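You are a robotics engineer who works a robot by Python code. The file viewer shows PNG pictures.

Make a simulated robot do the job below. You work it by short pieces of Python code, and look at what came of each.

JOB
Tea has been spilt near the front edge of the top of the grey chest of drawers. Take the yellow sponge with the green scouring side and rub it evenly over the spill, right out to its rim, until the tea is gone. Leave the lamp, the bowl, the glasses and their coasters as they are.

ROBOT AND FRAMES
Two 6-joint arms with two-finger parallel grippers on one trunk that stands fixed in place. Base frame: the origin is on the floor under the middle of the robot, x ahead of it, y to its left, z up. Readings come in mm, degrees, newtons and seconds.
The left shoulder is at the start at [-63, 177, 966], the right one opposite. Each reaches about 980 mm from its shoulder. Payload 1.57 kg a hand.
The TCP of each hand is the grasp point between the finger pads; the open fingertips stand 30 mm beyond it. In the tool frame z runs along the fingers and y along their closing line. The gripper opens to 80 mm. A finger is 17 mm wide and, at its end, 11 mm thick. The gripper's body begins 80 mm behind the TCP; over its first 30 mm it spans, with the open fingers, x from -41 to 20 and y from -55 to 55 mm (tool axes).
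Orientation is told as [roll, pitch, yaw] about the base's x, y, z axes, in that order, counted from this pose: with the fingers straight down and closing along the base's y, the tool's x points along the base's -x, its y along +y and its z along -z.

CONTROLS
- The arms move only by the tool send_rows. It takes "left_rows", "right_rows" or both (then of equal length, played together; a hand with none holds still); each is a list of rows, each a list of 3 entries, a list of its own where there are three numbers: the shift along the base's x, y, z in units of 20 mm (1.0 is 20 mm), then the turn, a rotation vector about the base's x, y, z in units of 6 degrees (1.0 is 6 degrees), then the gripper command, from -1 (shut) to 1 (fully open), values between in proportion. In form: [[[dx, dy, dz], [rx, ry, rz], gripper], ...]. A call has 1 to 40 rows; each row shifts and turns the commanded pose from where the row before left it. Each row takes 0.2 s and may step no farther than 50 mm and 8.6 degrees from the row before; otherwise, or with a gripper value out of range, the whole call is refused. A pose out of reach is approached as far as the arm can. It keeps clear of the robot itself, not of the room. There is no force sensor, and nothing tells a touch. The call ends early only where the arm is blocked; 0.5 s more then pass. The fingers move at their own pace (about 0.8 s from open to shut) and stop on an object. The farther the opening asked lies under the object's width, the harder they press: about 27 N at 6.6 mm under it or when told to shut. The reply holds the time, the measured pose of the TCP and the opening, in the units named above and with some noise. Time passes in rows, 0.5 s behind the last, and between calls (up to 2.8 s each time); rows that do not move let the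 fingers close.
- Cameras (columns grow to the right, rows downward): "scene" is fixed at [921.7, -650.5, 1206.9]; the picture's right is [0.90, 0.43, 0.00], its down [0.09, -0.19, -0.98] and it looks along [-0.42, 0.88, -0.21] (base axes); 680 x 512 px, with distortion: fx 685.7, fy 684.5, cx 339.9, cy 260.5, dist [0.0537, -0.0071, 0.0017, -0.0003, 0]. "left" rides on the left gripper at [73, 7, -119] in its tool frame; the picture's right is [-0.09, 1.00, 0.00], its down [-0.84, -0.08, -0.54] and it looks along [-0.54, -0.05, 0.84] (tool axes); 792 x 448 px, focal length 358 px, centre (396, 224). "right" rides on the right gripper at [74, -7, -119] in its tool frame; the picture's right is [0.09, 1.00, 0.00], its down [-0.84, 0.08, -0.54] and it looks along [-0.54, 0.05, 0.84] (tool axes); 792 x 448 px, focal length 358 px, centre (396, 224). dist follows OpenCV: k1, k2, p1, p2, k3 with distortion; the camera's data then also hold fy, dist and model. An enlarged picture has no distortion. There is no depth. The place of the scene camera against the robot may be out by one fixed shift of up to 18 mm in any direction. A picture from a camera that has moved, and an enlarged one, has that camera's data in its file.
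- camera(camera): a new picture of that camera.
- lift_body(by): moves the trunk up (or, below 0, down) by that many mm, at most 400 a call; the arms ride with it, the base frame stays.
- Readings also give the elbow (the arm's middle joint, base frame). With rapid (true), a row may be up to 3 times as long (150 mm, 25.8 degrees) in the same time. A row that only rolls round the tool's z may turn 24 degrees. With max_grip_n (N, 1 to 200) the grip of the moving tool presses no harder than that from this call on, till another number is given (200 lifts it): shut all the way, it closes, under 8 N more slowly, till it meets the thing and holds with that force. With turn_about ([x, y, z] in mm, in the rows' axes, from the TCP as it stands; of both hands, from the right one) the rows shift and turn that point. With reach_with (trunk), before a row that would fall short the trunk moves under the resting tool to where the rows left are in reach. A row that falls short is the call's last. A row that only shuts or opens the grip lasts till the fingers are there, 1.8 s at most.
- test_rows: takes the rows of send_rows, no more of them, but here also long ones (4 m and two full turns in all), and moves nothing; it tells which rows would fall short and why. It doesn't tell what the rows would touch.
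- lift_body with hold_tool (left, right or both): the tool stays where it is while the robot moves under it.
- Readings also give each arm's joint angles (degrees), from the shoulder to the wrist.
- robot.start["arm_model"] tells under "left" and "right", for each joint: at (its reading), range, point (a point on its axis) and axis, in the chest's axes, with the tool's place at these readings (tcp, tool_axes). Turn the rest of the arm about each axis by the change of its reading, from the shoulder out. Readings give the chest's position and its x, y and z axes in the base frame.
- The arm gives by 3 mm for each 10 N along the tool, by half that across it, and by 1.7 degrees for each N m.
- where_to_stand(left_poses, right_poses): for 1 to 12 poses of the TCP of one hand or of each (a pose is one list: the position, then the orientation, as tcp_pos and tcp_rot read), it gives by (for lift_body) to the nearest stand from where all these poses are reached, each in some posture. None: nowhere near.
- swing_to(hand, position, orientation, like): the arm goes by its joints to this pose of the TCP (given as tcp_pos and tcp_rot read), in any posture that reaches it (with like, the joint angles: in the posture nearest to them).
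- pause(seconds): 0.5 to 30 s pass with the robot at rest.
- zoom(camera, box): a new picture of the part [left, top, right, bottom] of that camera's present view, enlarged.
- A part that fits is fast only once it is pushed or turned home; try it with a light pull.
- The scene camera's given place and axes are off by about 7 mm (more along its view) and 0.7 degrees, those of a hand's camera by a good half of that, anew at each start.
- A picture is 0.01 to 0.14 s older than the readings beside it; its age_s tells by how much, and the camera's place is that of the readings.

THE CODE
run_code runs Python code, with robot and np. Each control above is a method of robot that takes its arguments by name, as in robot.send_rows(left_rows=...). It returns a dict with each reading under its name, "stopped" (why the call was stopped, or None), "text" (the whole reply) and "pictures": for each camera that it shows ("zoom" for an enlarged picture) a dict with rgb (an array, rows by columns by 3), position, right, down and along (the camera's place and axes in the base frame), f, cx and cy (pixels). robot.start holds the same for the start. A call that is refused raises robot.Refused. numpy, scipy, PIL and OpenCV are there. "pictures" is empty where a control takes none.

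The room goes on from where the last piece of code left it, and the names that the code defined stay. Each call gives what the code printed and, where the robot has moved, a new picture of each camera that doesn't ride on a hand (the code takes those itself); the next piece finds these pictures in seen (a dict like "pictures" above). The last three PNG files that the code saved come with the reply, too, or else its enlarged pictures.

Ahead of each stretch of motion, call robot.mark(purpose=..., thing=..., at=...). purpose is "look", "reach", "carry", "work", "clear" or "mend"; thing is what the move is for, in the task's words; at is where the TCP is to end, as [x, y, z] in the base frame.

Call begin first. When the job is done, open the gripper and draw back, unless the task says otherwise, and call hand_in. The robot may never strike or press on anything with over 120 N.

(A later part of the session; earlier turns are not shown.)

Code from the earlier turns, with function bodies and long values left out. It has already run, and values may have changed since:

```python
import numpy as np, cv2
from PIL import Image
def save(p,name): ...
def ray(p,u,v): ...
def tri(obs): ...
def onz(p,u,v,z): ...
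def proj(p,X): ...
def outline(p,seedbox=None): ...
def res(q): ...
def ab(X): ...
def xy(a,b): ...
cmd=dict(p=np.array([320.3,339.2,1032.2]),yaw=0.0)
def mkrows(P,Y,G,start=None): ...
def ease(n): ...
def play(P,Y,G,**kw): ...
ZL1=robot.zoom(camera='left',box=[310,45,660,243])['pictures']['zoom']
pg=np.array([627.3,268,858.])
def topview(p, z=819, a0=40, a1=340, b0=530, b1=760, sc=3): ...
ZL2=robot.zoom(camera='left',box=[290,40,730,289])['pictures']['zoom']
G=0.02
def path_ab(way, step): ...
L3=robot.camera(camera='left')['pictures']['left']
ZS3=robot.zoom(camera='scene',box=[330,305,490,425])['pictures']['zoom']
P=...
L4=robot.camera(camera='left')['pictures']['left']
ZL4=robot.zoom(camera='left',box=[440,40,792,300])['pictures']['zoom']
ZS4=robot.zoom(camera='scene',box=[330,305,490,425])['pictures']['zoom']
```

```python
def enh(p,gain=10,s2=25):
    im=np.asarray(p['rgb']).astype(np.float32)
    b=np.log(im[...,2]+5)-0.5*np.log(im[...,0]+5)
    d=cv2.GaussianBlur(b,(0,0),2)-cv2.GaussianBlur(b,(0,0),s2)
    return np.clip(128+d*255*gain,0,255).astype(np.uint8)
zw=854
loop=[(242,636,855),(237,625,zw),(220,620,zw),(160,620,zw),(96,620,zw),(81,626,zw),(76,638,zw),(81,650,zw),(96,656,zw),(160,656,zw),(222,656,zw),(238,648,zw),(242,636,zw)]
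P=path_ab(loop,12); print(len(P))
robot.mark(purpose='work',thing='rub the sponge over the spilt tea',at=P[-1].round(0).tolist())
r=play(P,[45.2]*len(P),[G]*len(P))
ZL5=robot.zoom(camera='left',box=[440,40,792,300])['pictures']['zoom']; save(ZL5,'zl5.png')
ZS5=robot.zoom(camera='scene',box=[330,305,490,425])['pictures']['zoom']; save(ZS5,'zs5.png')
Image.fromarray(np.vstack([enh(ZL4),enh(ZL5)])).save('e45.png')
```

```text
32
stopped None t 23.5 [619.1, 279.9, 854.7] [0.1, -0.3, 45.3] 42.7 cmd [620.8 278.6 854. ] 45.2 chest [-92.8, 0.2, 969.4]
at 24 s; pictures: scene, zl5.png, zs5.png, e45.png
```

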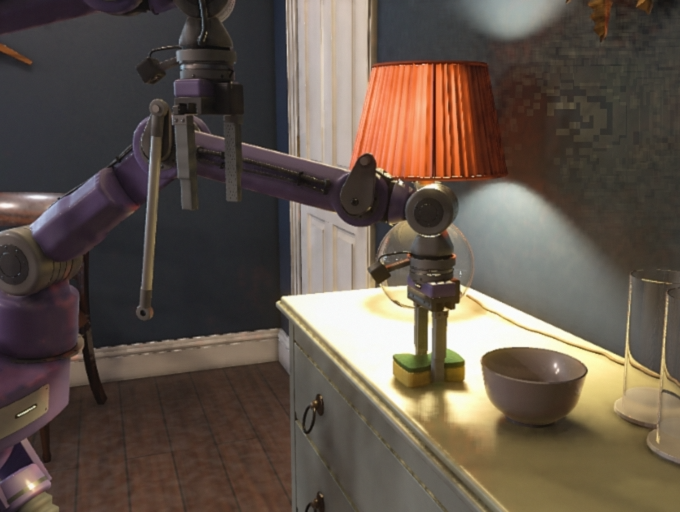

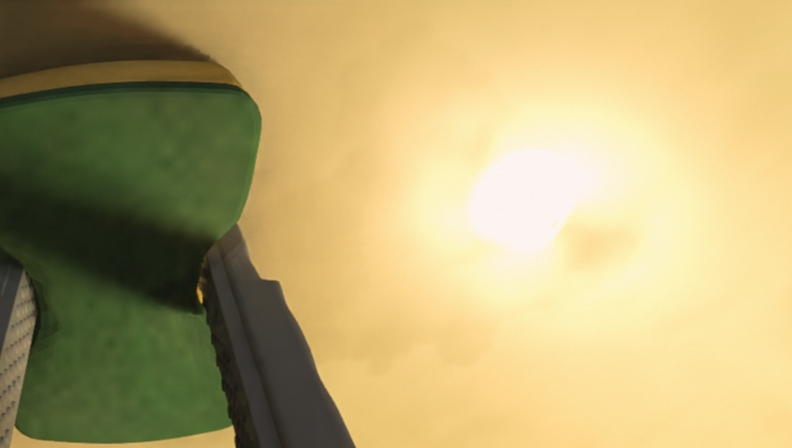

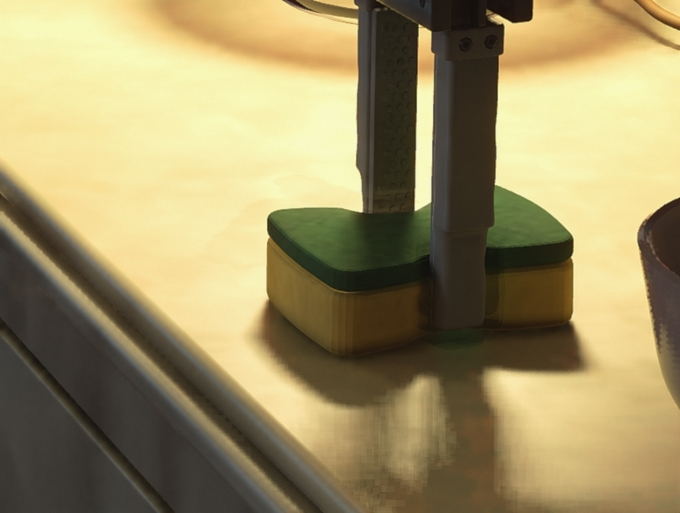

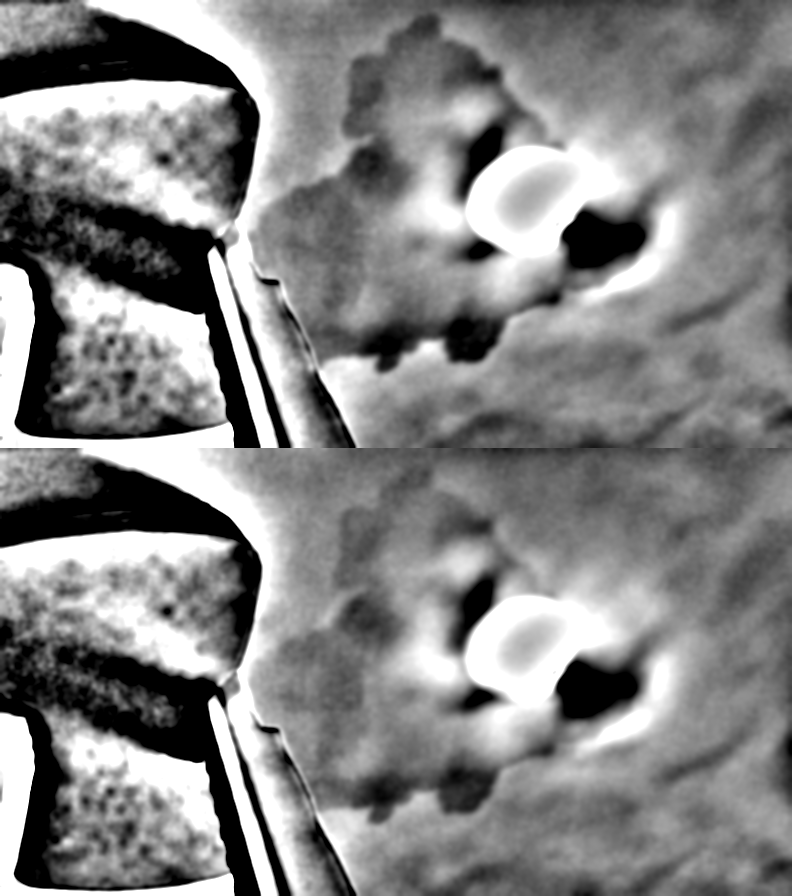

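```python
def looppts(z,bf=624,br=654):
    m=(bf+br)/2
    return [(237,bf+4,z),(220,bf,z),(160,bf,z),(96,bf,z),(81,bf+5,z),(76,m,z),(81,br-5,z),(96,br,z),(160,br,z),(222,br,z),(238,br-7,z),(242,636,z)]
P=path_ab([(242,636,854)]+looppts(853.5)+looppts(853.5),18.5); print(len(P))
robot.mark(purpose='work',thing='rub the sponge over the spilt tea',at=P[-1].round(0).tolist())
assert len(P)<=40
r=play(P,[45.2]*len(P),[G]*len(P))
ZL6=robot.zoom(camera='left',box=[440,40,792,300])['pictures']['zoom']; save(ZL6,'zl6.png')
ZS6=robot.zoom(camera='scene',box=[330,305,490,425])['pictures']['zoom']; save(ZS6,'zs6.png')
Image.fromarray(np.vstack([enh(ZL5),enh(ZL6)])).save('e56.png')
def contrast(p):
    im=np.asarray(p['rgb']).astype(float)[...,2]
    m=lambda u,v: im[v-5:v+6,u-7:u+8].mean()
    return [round(m(465,372)-m(467,346),1), round(m(330,100)-m(362,100),1), round(m(290,170)-m(300,205),1)]
for p in (ZL4,ZL5,ZL6): print(contrast(p))
```

```text
41
Traceback (most recent call last):
  File "code14", line 7, in <module>
    assert len(P)<=40
           ^^^^^^^^^^
AssertionError
at 24 s; pictures: none, as the robot has not moved
```

```python
P=path_ab([(242,636,854)]+looppts(853.5)+looppts(853.5),19.0); print(len(P))
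assert len(P)<=40
robot.mark(purpose='work',thing='rub the sponge over the spilt tea',at=P[-1].round(0).tolist())
r=play(P,[45.2]*len(P),[G]*len(P))
ZL6=robot.zoom(camera='left',box=[440,40,792,300])['pictures']['zoom']; save(ZL6,'zl6.png')
ZS6=robot.zoom(camera='scene',box=[330,305,490,425])['pictures']['zoom']; save(ZS6,'zs6.png')
Image.fromarray(np.vstack([enh(ZL5),enh(ZL6)])).save('e56.png')
def contrast(p):
    im=np.asarray(p['rgb']).astype(float)[...,2]
    m=lambda u,v: im[v-5:v+6,u-7:u+8].mean()
    return [round(m(465,372)-m(467,346),1), round(m(330,100)-m(362,100),1), round(m(290,170)-m(300,205),1)]
for p in (ZL4,ZL5,ZL6): print(contrast(p))
```

```text
40
stopped None t 31.9 [619.8, 279.4, 852.9] [0.1, -0.2, 45.3] 42.7 cmd [620.8 278.6 853.5] 45.2 chest [-92.8, 0.3, 969.4]
[np.float64(7.2), np.float64(-2.1), np.float64(2.5)]
[np.float64(1.7), np.float64(-4.5), np.float64(0.6)]
[np.float64(-2.4), np.float64(-6.3), np.float64(-2.4)]
at 32 s; pictures: scene, zl6.png, zs6.png, e56.png
```

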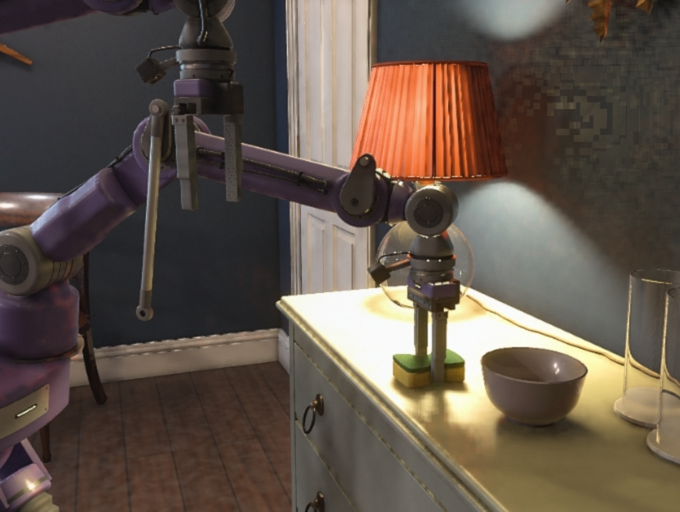

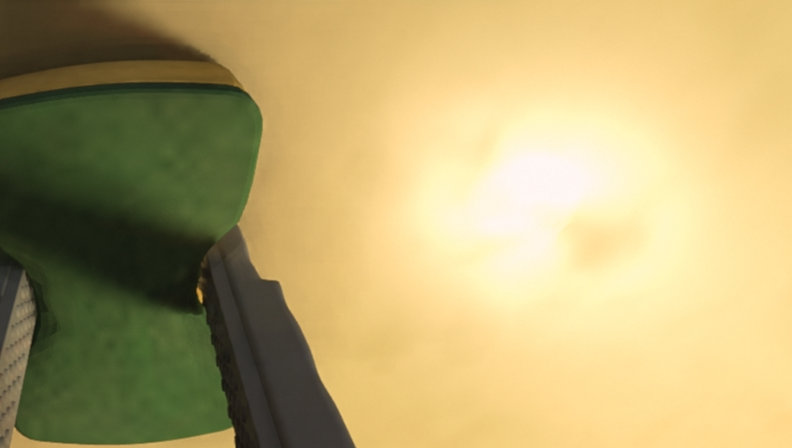

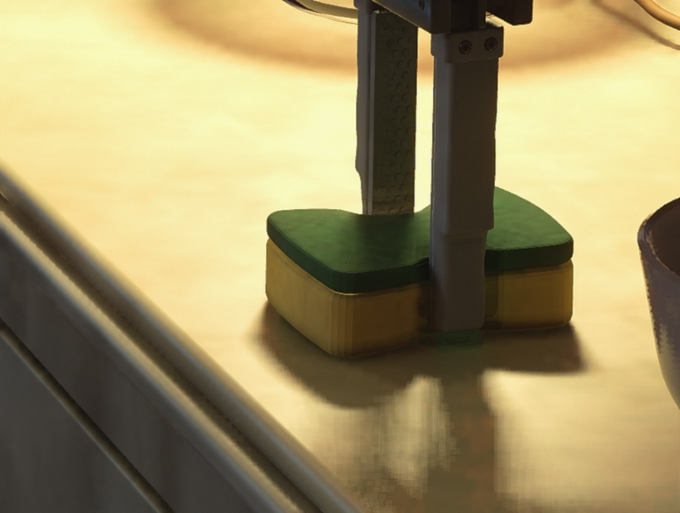

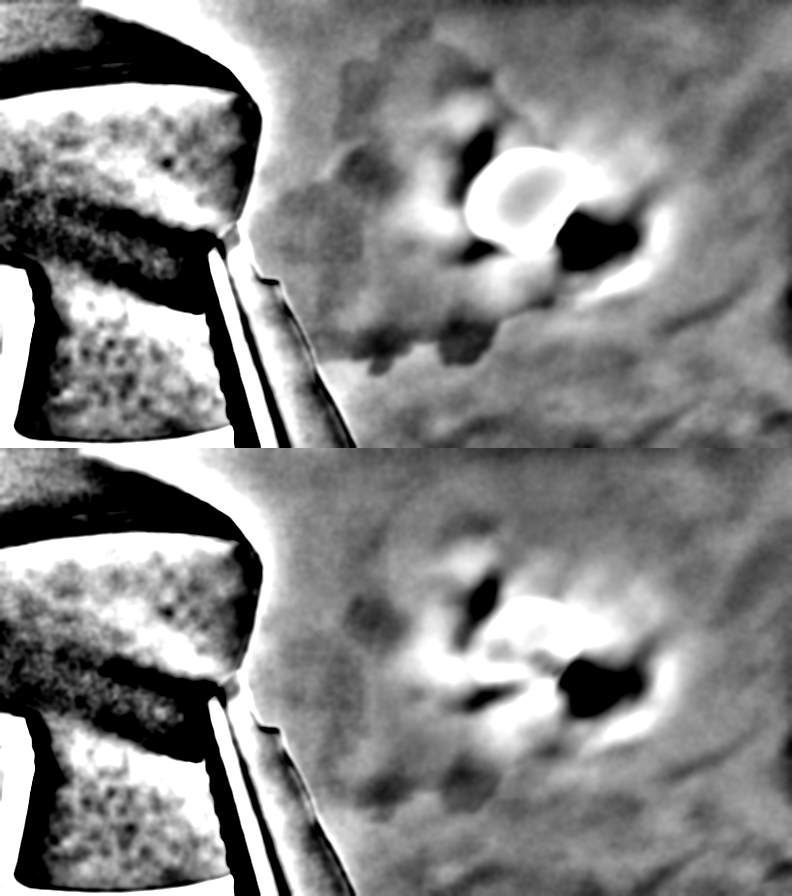

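```python
kw=dict(a0=50,a1=230,b0=570,b1=720,sc=3)
def tv(p):
    A,B=np.meshgrid(kw['a1']-np.arange((kw['a1']-kw['a0'])*3)/3,kw['b0']+np.arange((kw['b1']-kw['b0'])*3)/3)
    X=np.stack([(A+B)/2**.5,(B-A)/2**.5,np.full_like(A,819)],-1)
    uv=proj(p,X).astype(np.float32)
    return cv2.remap(np.asarray(p['rgb']).astype(np.float32),uv[...,0],uv[...,1],cv2.INTER_LINEAR)
def dif(p,q,g=12):
    d=cv2.GaussianBlur(tv(p)[...,2]-tv(q)[...,2],(0,0),1.5);d-=np.median(d)
    return np.clip(128+g*d,0,255).astype(np.uint8)
top=np.hstack([topview(ZL2,**kw),topview(ZL6,**kw)])
bot=np.hstack([dif(ZL4,ZL6),dif(ZL5,ZL6)])
Image.fromarray(np.vstack([top,np.dstack([bot]*3)])).save('cmp.png')
print(ab(onz(ZL6,600,243,819)))
Image.fromarray(np.vstack([enh(ZS4,8,20)[100:330],enh(ZS5,8,20)[100:330],enh(ZS6,8,20)[100:330]])).save('es.png')
ZR6=robot.zoom(camera='right',box=[500,150,720,275])['pictures']['zoom']; save(ZR6,'zr6.png')
```

```text
[104.93903157 649.82025942]
at 32 s; pictures: cmp.png, es.png, zr6.png
```

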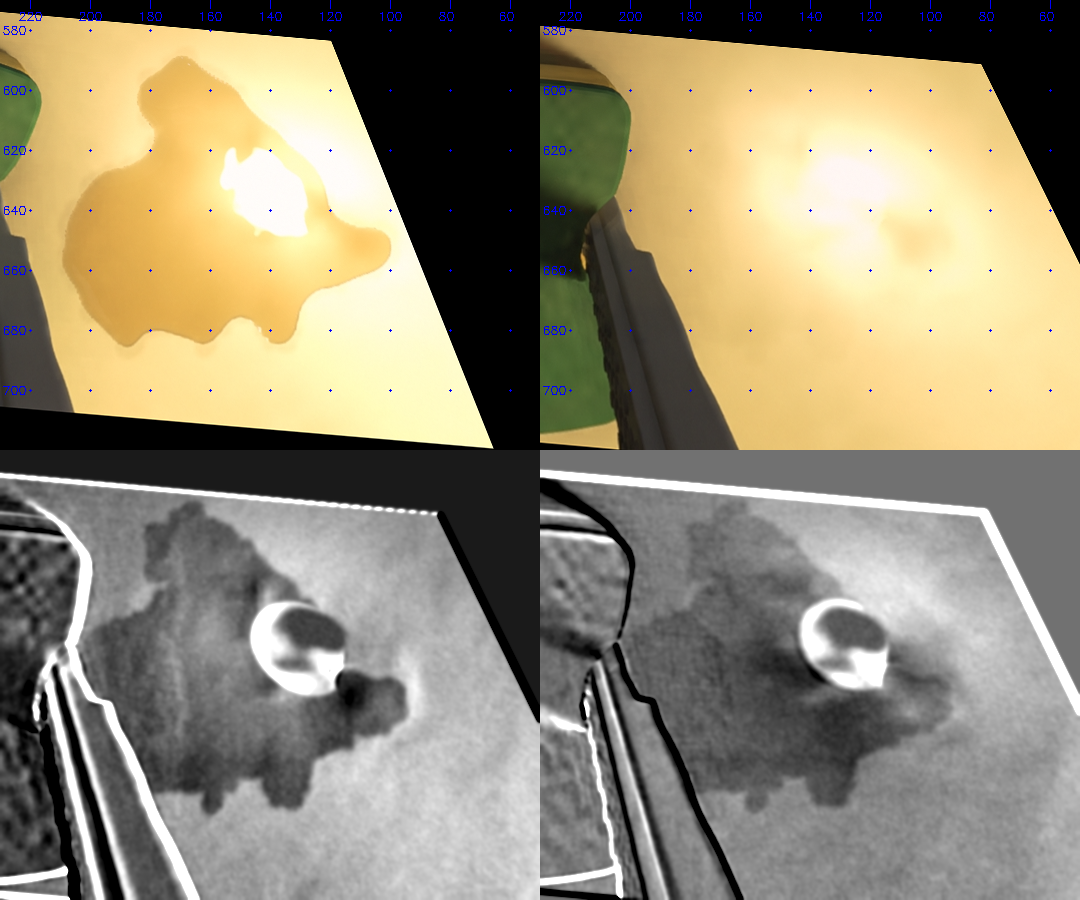

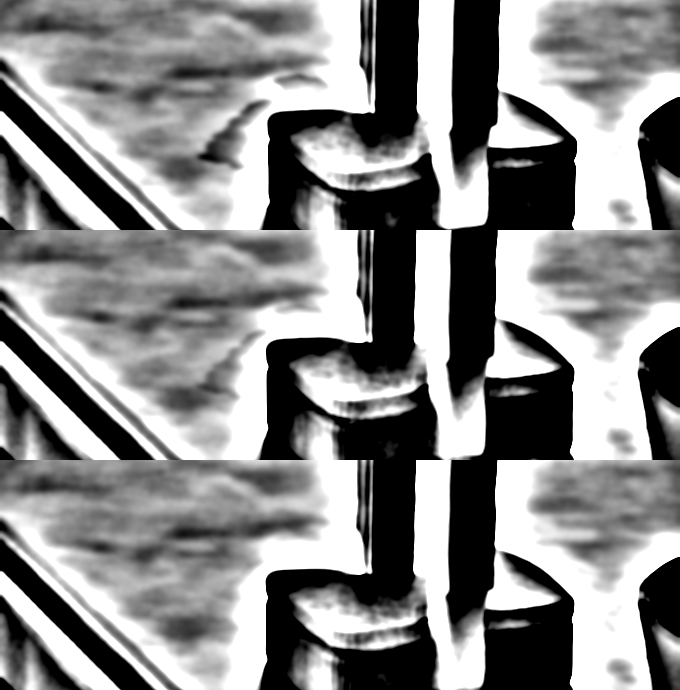

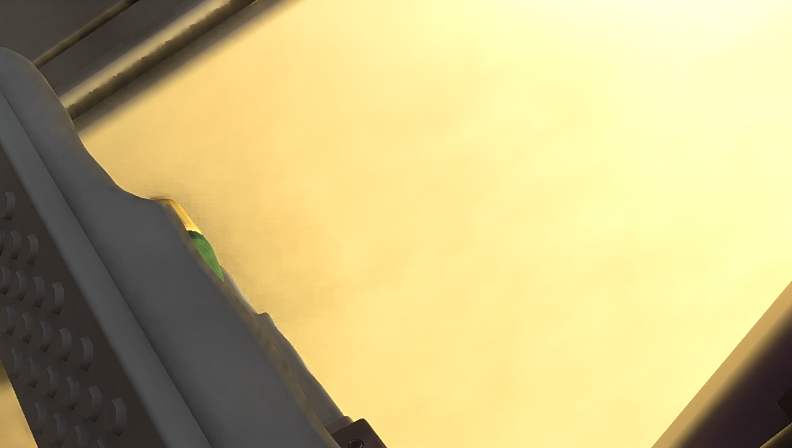

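```python
z=853.5
l1=[(242,636,z),(222,632,z),(160,634,z),(90,630,z),(68,628,z),(63,634,z),(76,648,z),(104,660,z),(160,662,z),(215,660,z),(234,652,z),(238,640,z)]
l2=[(232,629,z),(212,624,z),(160,624,z),(90,624,z),(67,626,z),(63,634,z),(76,648,z),(104,657,z),(160,658,z),(222,656,z),(238,647,z),(242,636,z)]
P=path_ab(l1+l2,19.6); print(len(P), 'max y',P[:,1].max().round(0),'lamp axis dist',np.linalg.norm(P[:,:2]-[485,663],axis=1).min().round(0))
if len(P)>40: P=path_ab(l1+l2,20.2)
assert len(P)<=40
robot.mark(purpose='work',thing='rub the sponge over the spilt tea',at=P[-1].round(0).tolist())
r=play(P,[45.2]*len(P),[G]*len(P))
ZL7=robot.zoom(camera='left',box=[440,40,792,300])['pictures']['zoom']; save(ZL7,'zl7.png')
Image.fromarray(np.vstack([enh(ZL6),enh(ZL7)])).save('e67.png')
Image.fromarray(np.hstack([dif(ZL6,ZL7,20),dif(ZL5,ZL7,12)])).save('cmp.png')
for p in (ZL4,ZL5,ZL6,ZL7): print(contrast(p))
```

```text
41 max y 405.0 lamp axis dist 259.0
stopped None t 40.1 [620.4, 278.4, 853.7] [0.1, -0.2, 45.3] 42.7 cmd [620.8 278.6 853.5] 45.2 chest [-92.7, 0.2, 969.4]
[np.float64(7.2), np.float64(-2.1), np.float64(2.5)]
[np.float64(1.7), np.float64(-4.5), np.float64(0.6)]
[np.float64(-2.4), np.float64(-6.3), np.float64(-2.4)]
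[np.float64(-6.1), np.float64(-7.1), np.float64(-3.3)]
at 40 s; pictures: scene, zl7.png, e67.png, cmp.png
```

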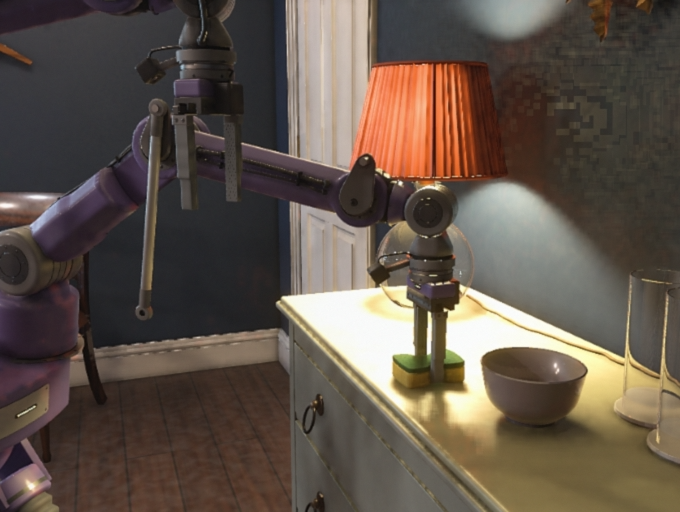

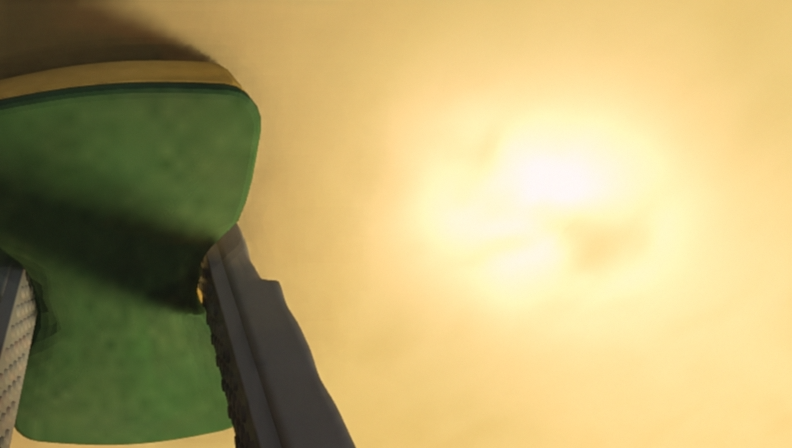

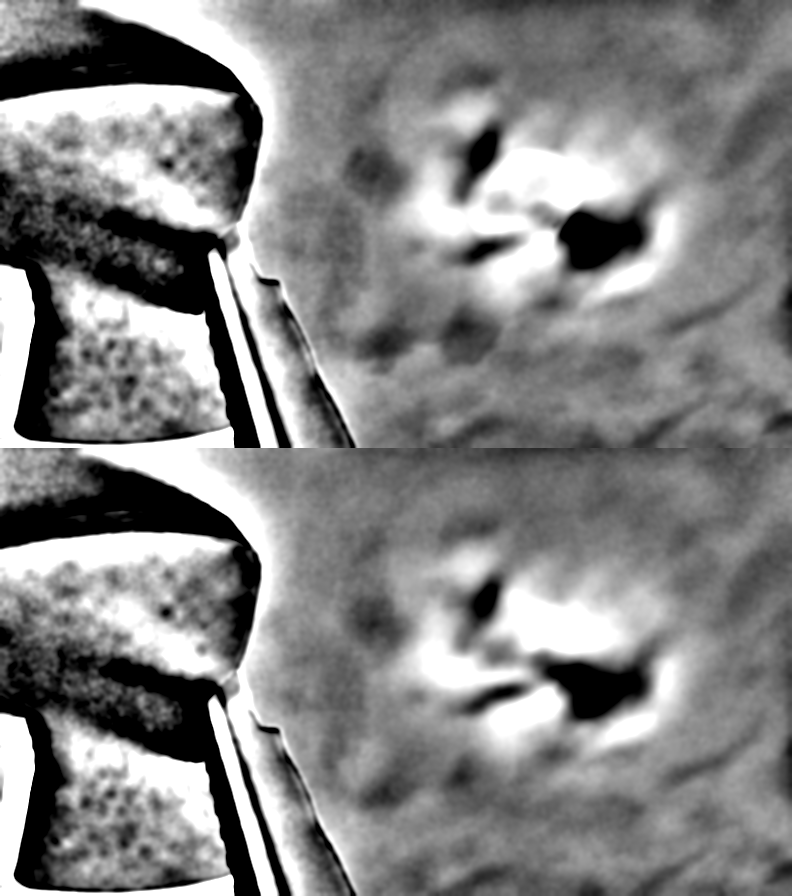

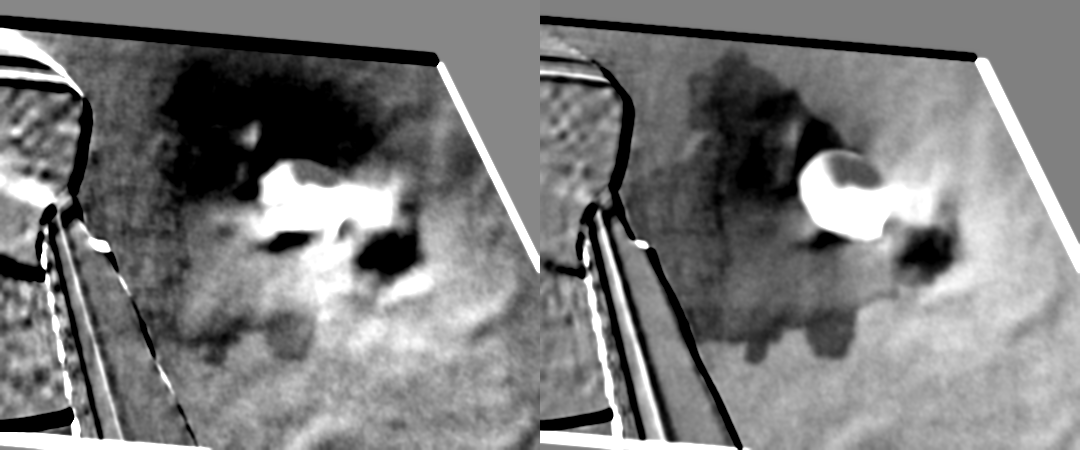

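```python
def avgzoom(cam,box,n=4):
    ps=[robot.zoom(camera=cam,box=box)['pictures']['zoom'] for _ in range(n)]
    p=dict(ps[0]);p['rgb']=np.mean([np.asarray(q['rgb'],float) for q in ps],0);return p
ZR7=avgzoom('right',[535,165,665,250])
ZS7=avgzoom('scene',[350,325,450,400])
def overlay(p,g,s2):
    e=np.dstack([enh(p,g,s2)]*3)
    o=np.array([onz(ZL2,u,v,819) for u,v in [(555,47),(620,92),(700,195),(708,245),(765,262),(745,295),(640,335),(600,376),(555,357),(510,381),(425,390),(360,315),(400,230),(490,175),(478,110)]])
    uv=proj(p,o).round().astype(int)
    raw=np.asarray(p['rgb']).astype(np.uint8).copy()
    for u,v in uv: cv2.circle(e,(int(u),int(v)),2,(255,0,0),-1)
    return np.vstack([raw,e])
Image.fromarray(overlay(ZR7,8,30)).save('chk_r.png')
Image.fromarray(overlay(ZS7,8,30)).save('chk_s.png')
```

```text
at 40 s; pictures: chk_r.png, chk_s.png
```

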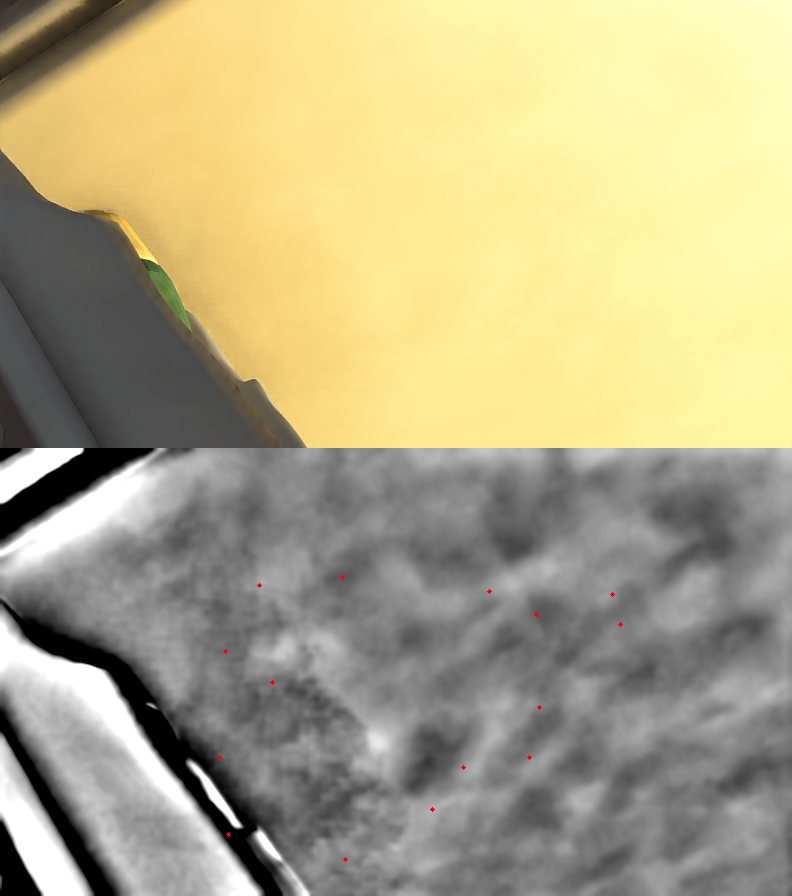

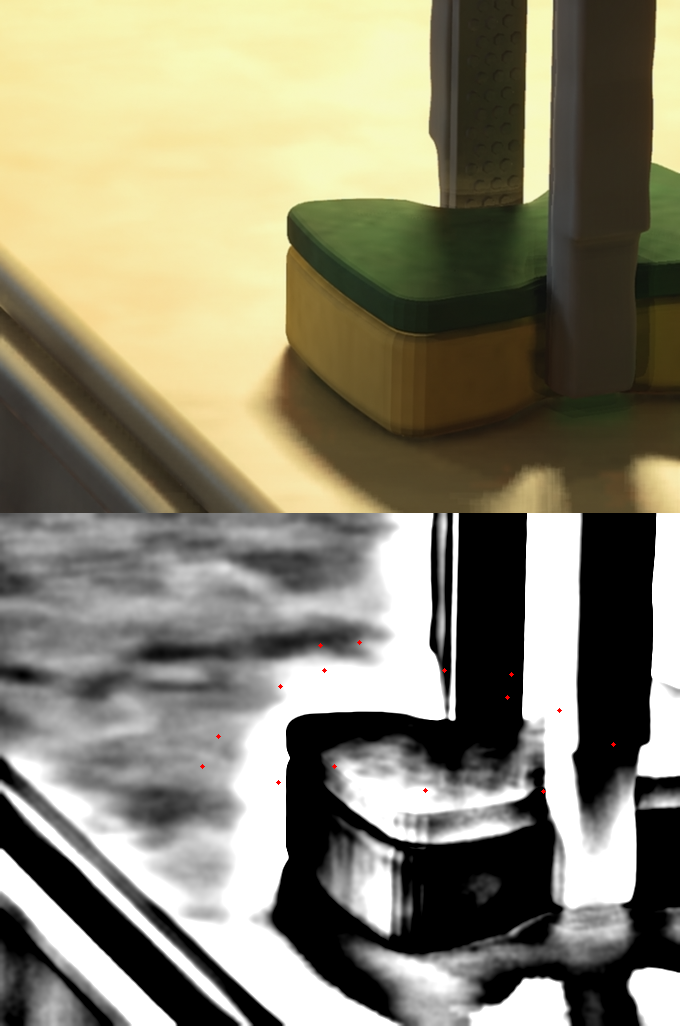

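```python
robot.mark(purpose='carry',thing='yellow sponge back to its place',at=[627.3,268,858])
p0=cmd['p'].copy()
P=[p0+(pg-p0)*k for k in ease(3)]
r=play(P,[45.2]*3,[G]*3)
pe=np.array([520,265,990.])
robot.mark(purpose='clear',thing='yellow sponge',at=pe.tolist())
s=ease(9)[:,None]
c1=pg+[0,0,95];c2=np.array([605,267,980.])
B=(1-s)**3*pg+3*s*(1-s)**2*c1+3*s**2*(1-s)*c2+s**3*pe
print(B.round(0).tolist())
P=[pg]+list(B)
r=play(P,[45.2]*len(P),[1]*len(P))
L8=robot.camera(camera='left')['pictures']['left']; save(L8,'l8.png')
ZS8=robot.zoom(camera='scene',box=[340,310,500,430])['pictures']['zoom']; save(ZS8,'zs8.png')
u=proj(L8,[*xy(180,635),819]);print(u)
ZL8=robot.zoom(camera='left',box=[int(u[0]-130),int(u[1]-75),int(u[0]+130),int(u[1]+75)])['pictures']['zoom']
Image.fromarray(overlay(ZL8,8,25)).save('chk_l.png')
```

```text
stopped None t 41.0 [628.0, 267.7, 857.7] [0.1, -0.1, 45.2] 42.7 cmd [627.3 268.  858. ] 45.2 chest [-92.5, 0.1, 969.4]
[[627.0, 268.0, 868.0], [626.0, 268.0, 891.0], [622.0, 268.0, 919.0], [613.0, 267.0, 945.0], [597.0, 267.0, 965.0], [574.0, 266.0, 978.0], [549.0, 266.0, 985.0], [529.0, 265.0, 989.0], [520.0, 265.0, 990.0]]
stopped None t 44.0 [520.4, 264.7, 988.9] [0.0, -0.2, 45.2] 79.9 cmd [520. 265. 990.] 45.2 chest [-92.7, 0.2, 969.4]
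[405.59418703 194.50196697]
at 44 s; pictures: scene, l8.png, zs8.png, chk_l.png
```

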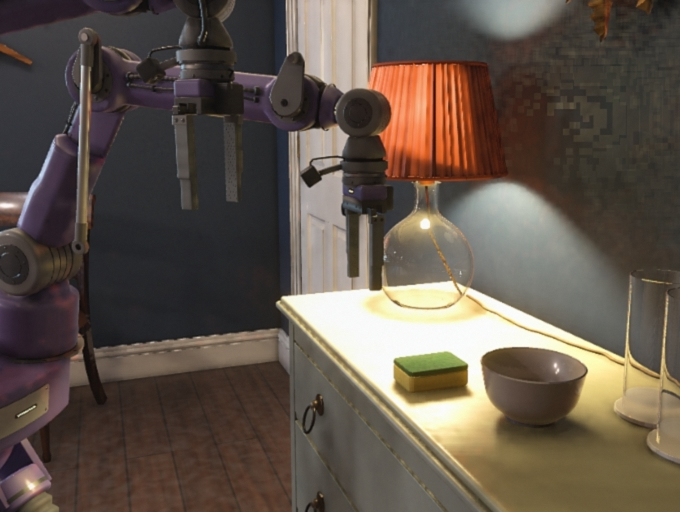

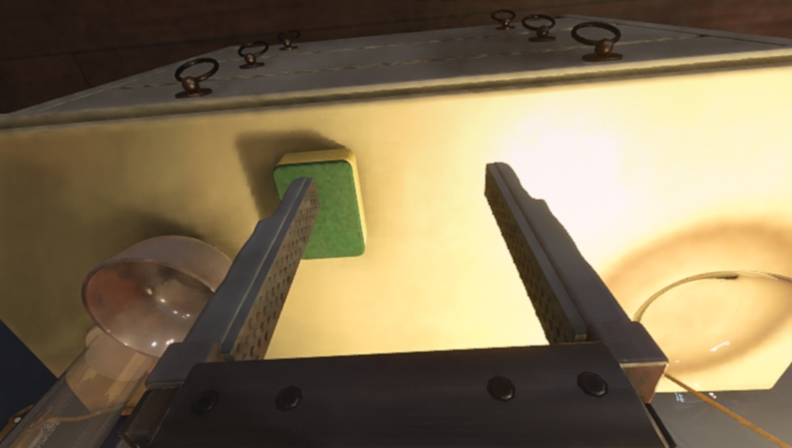

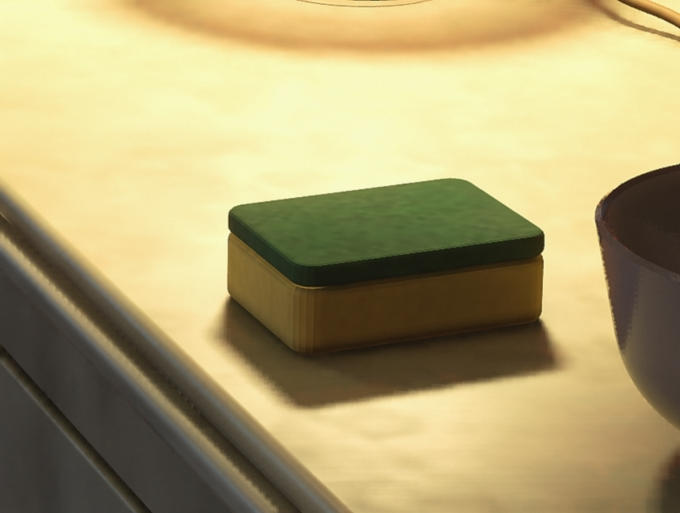

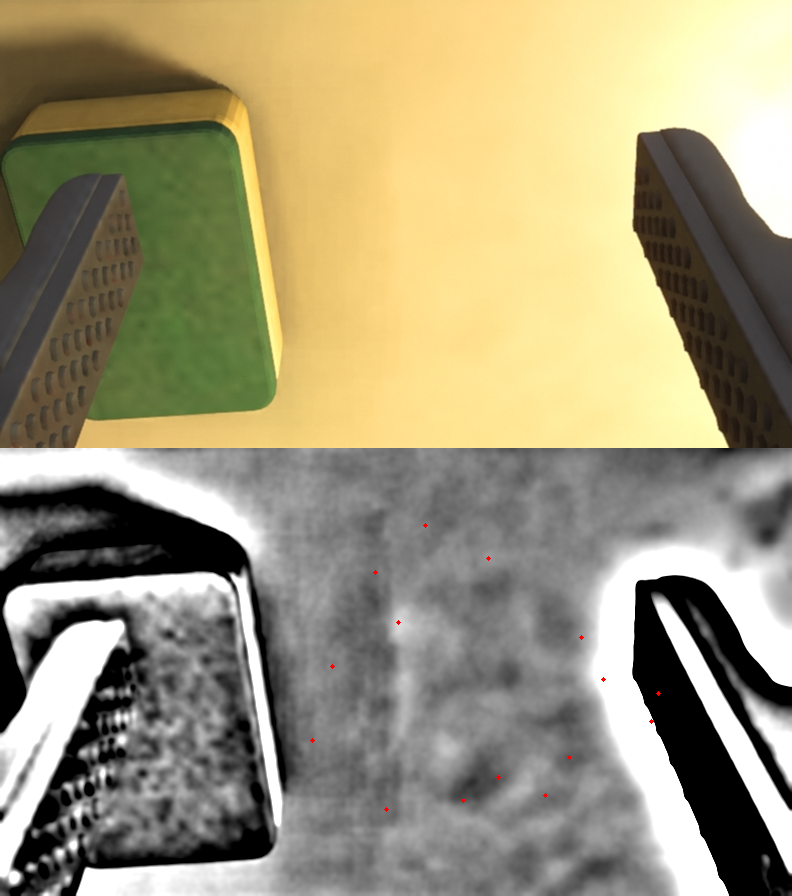

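Request:
hand_in()

```text
Handed in.
```

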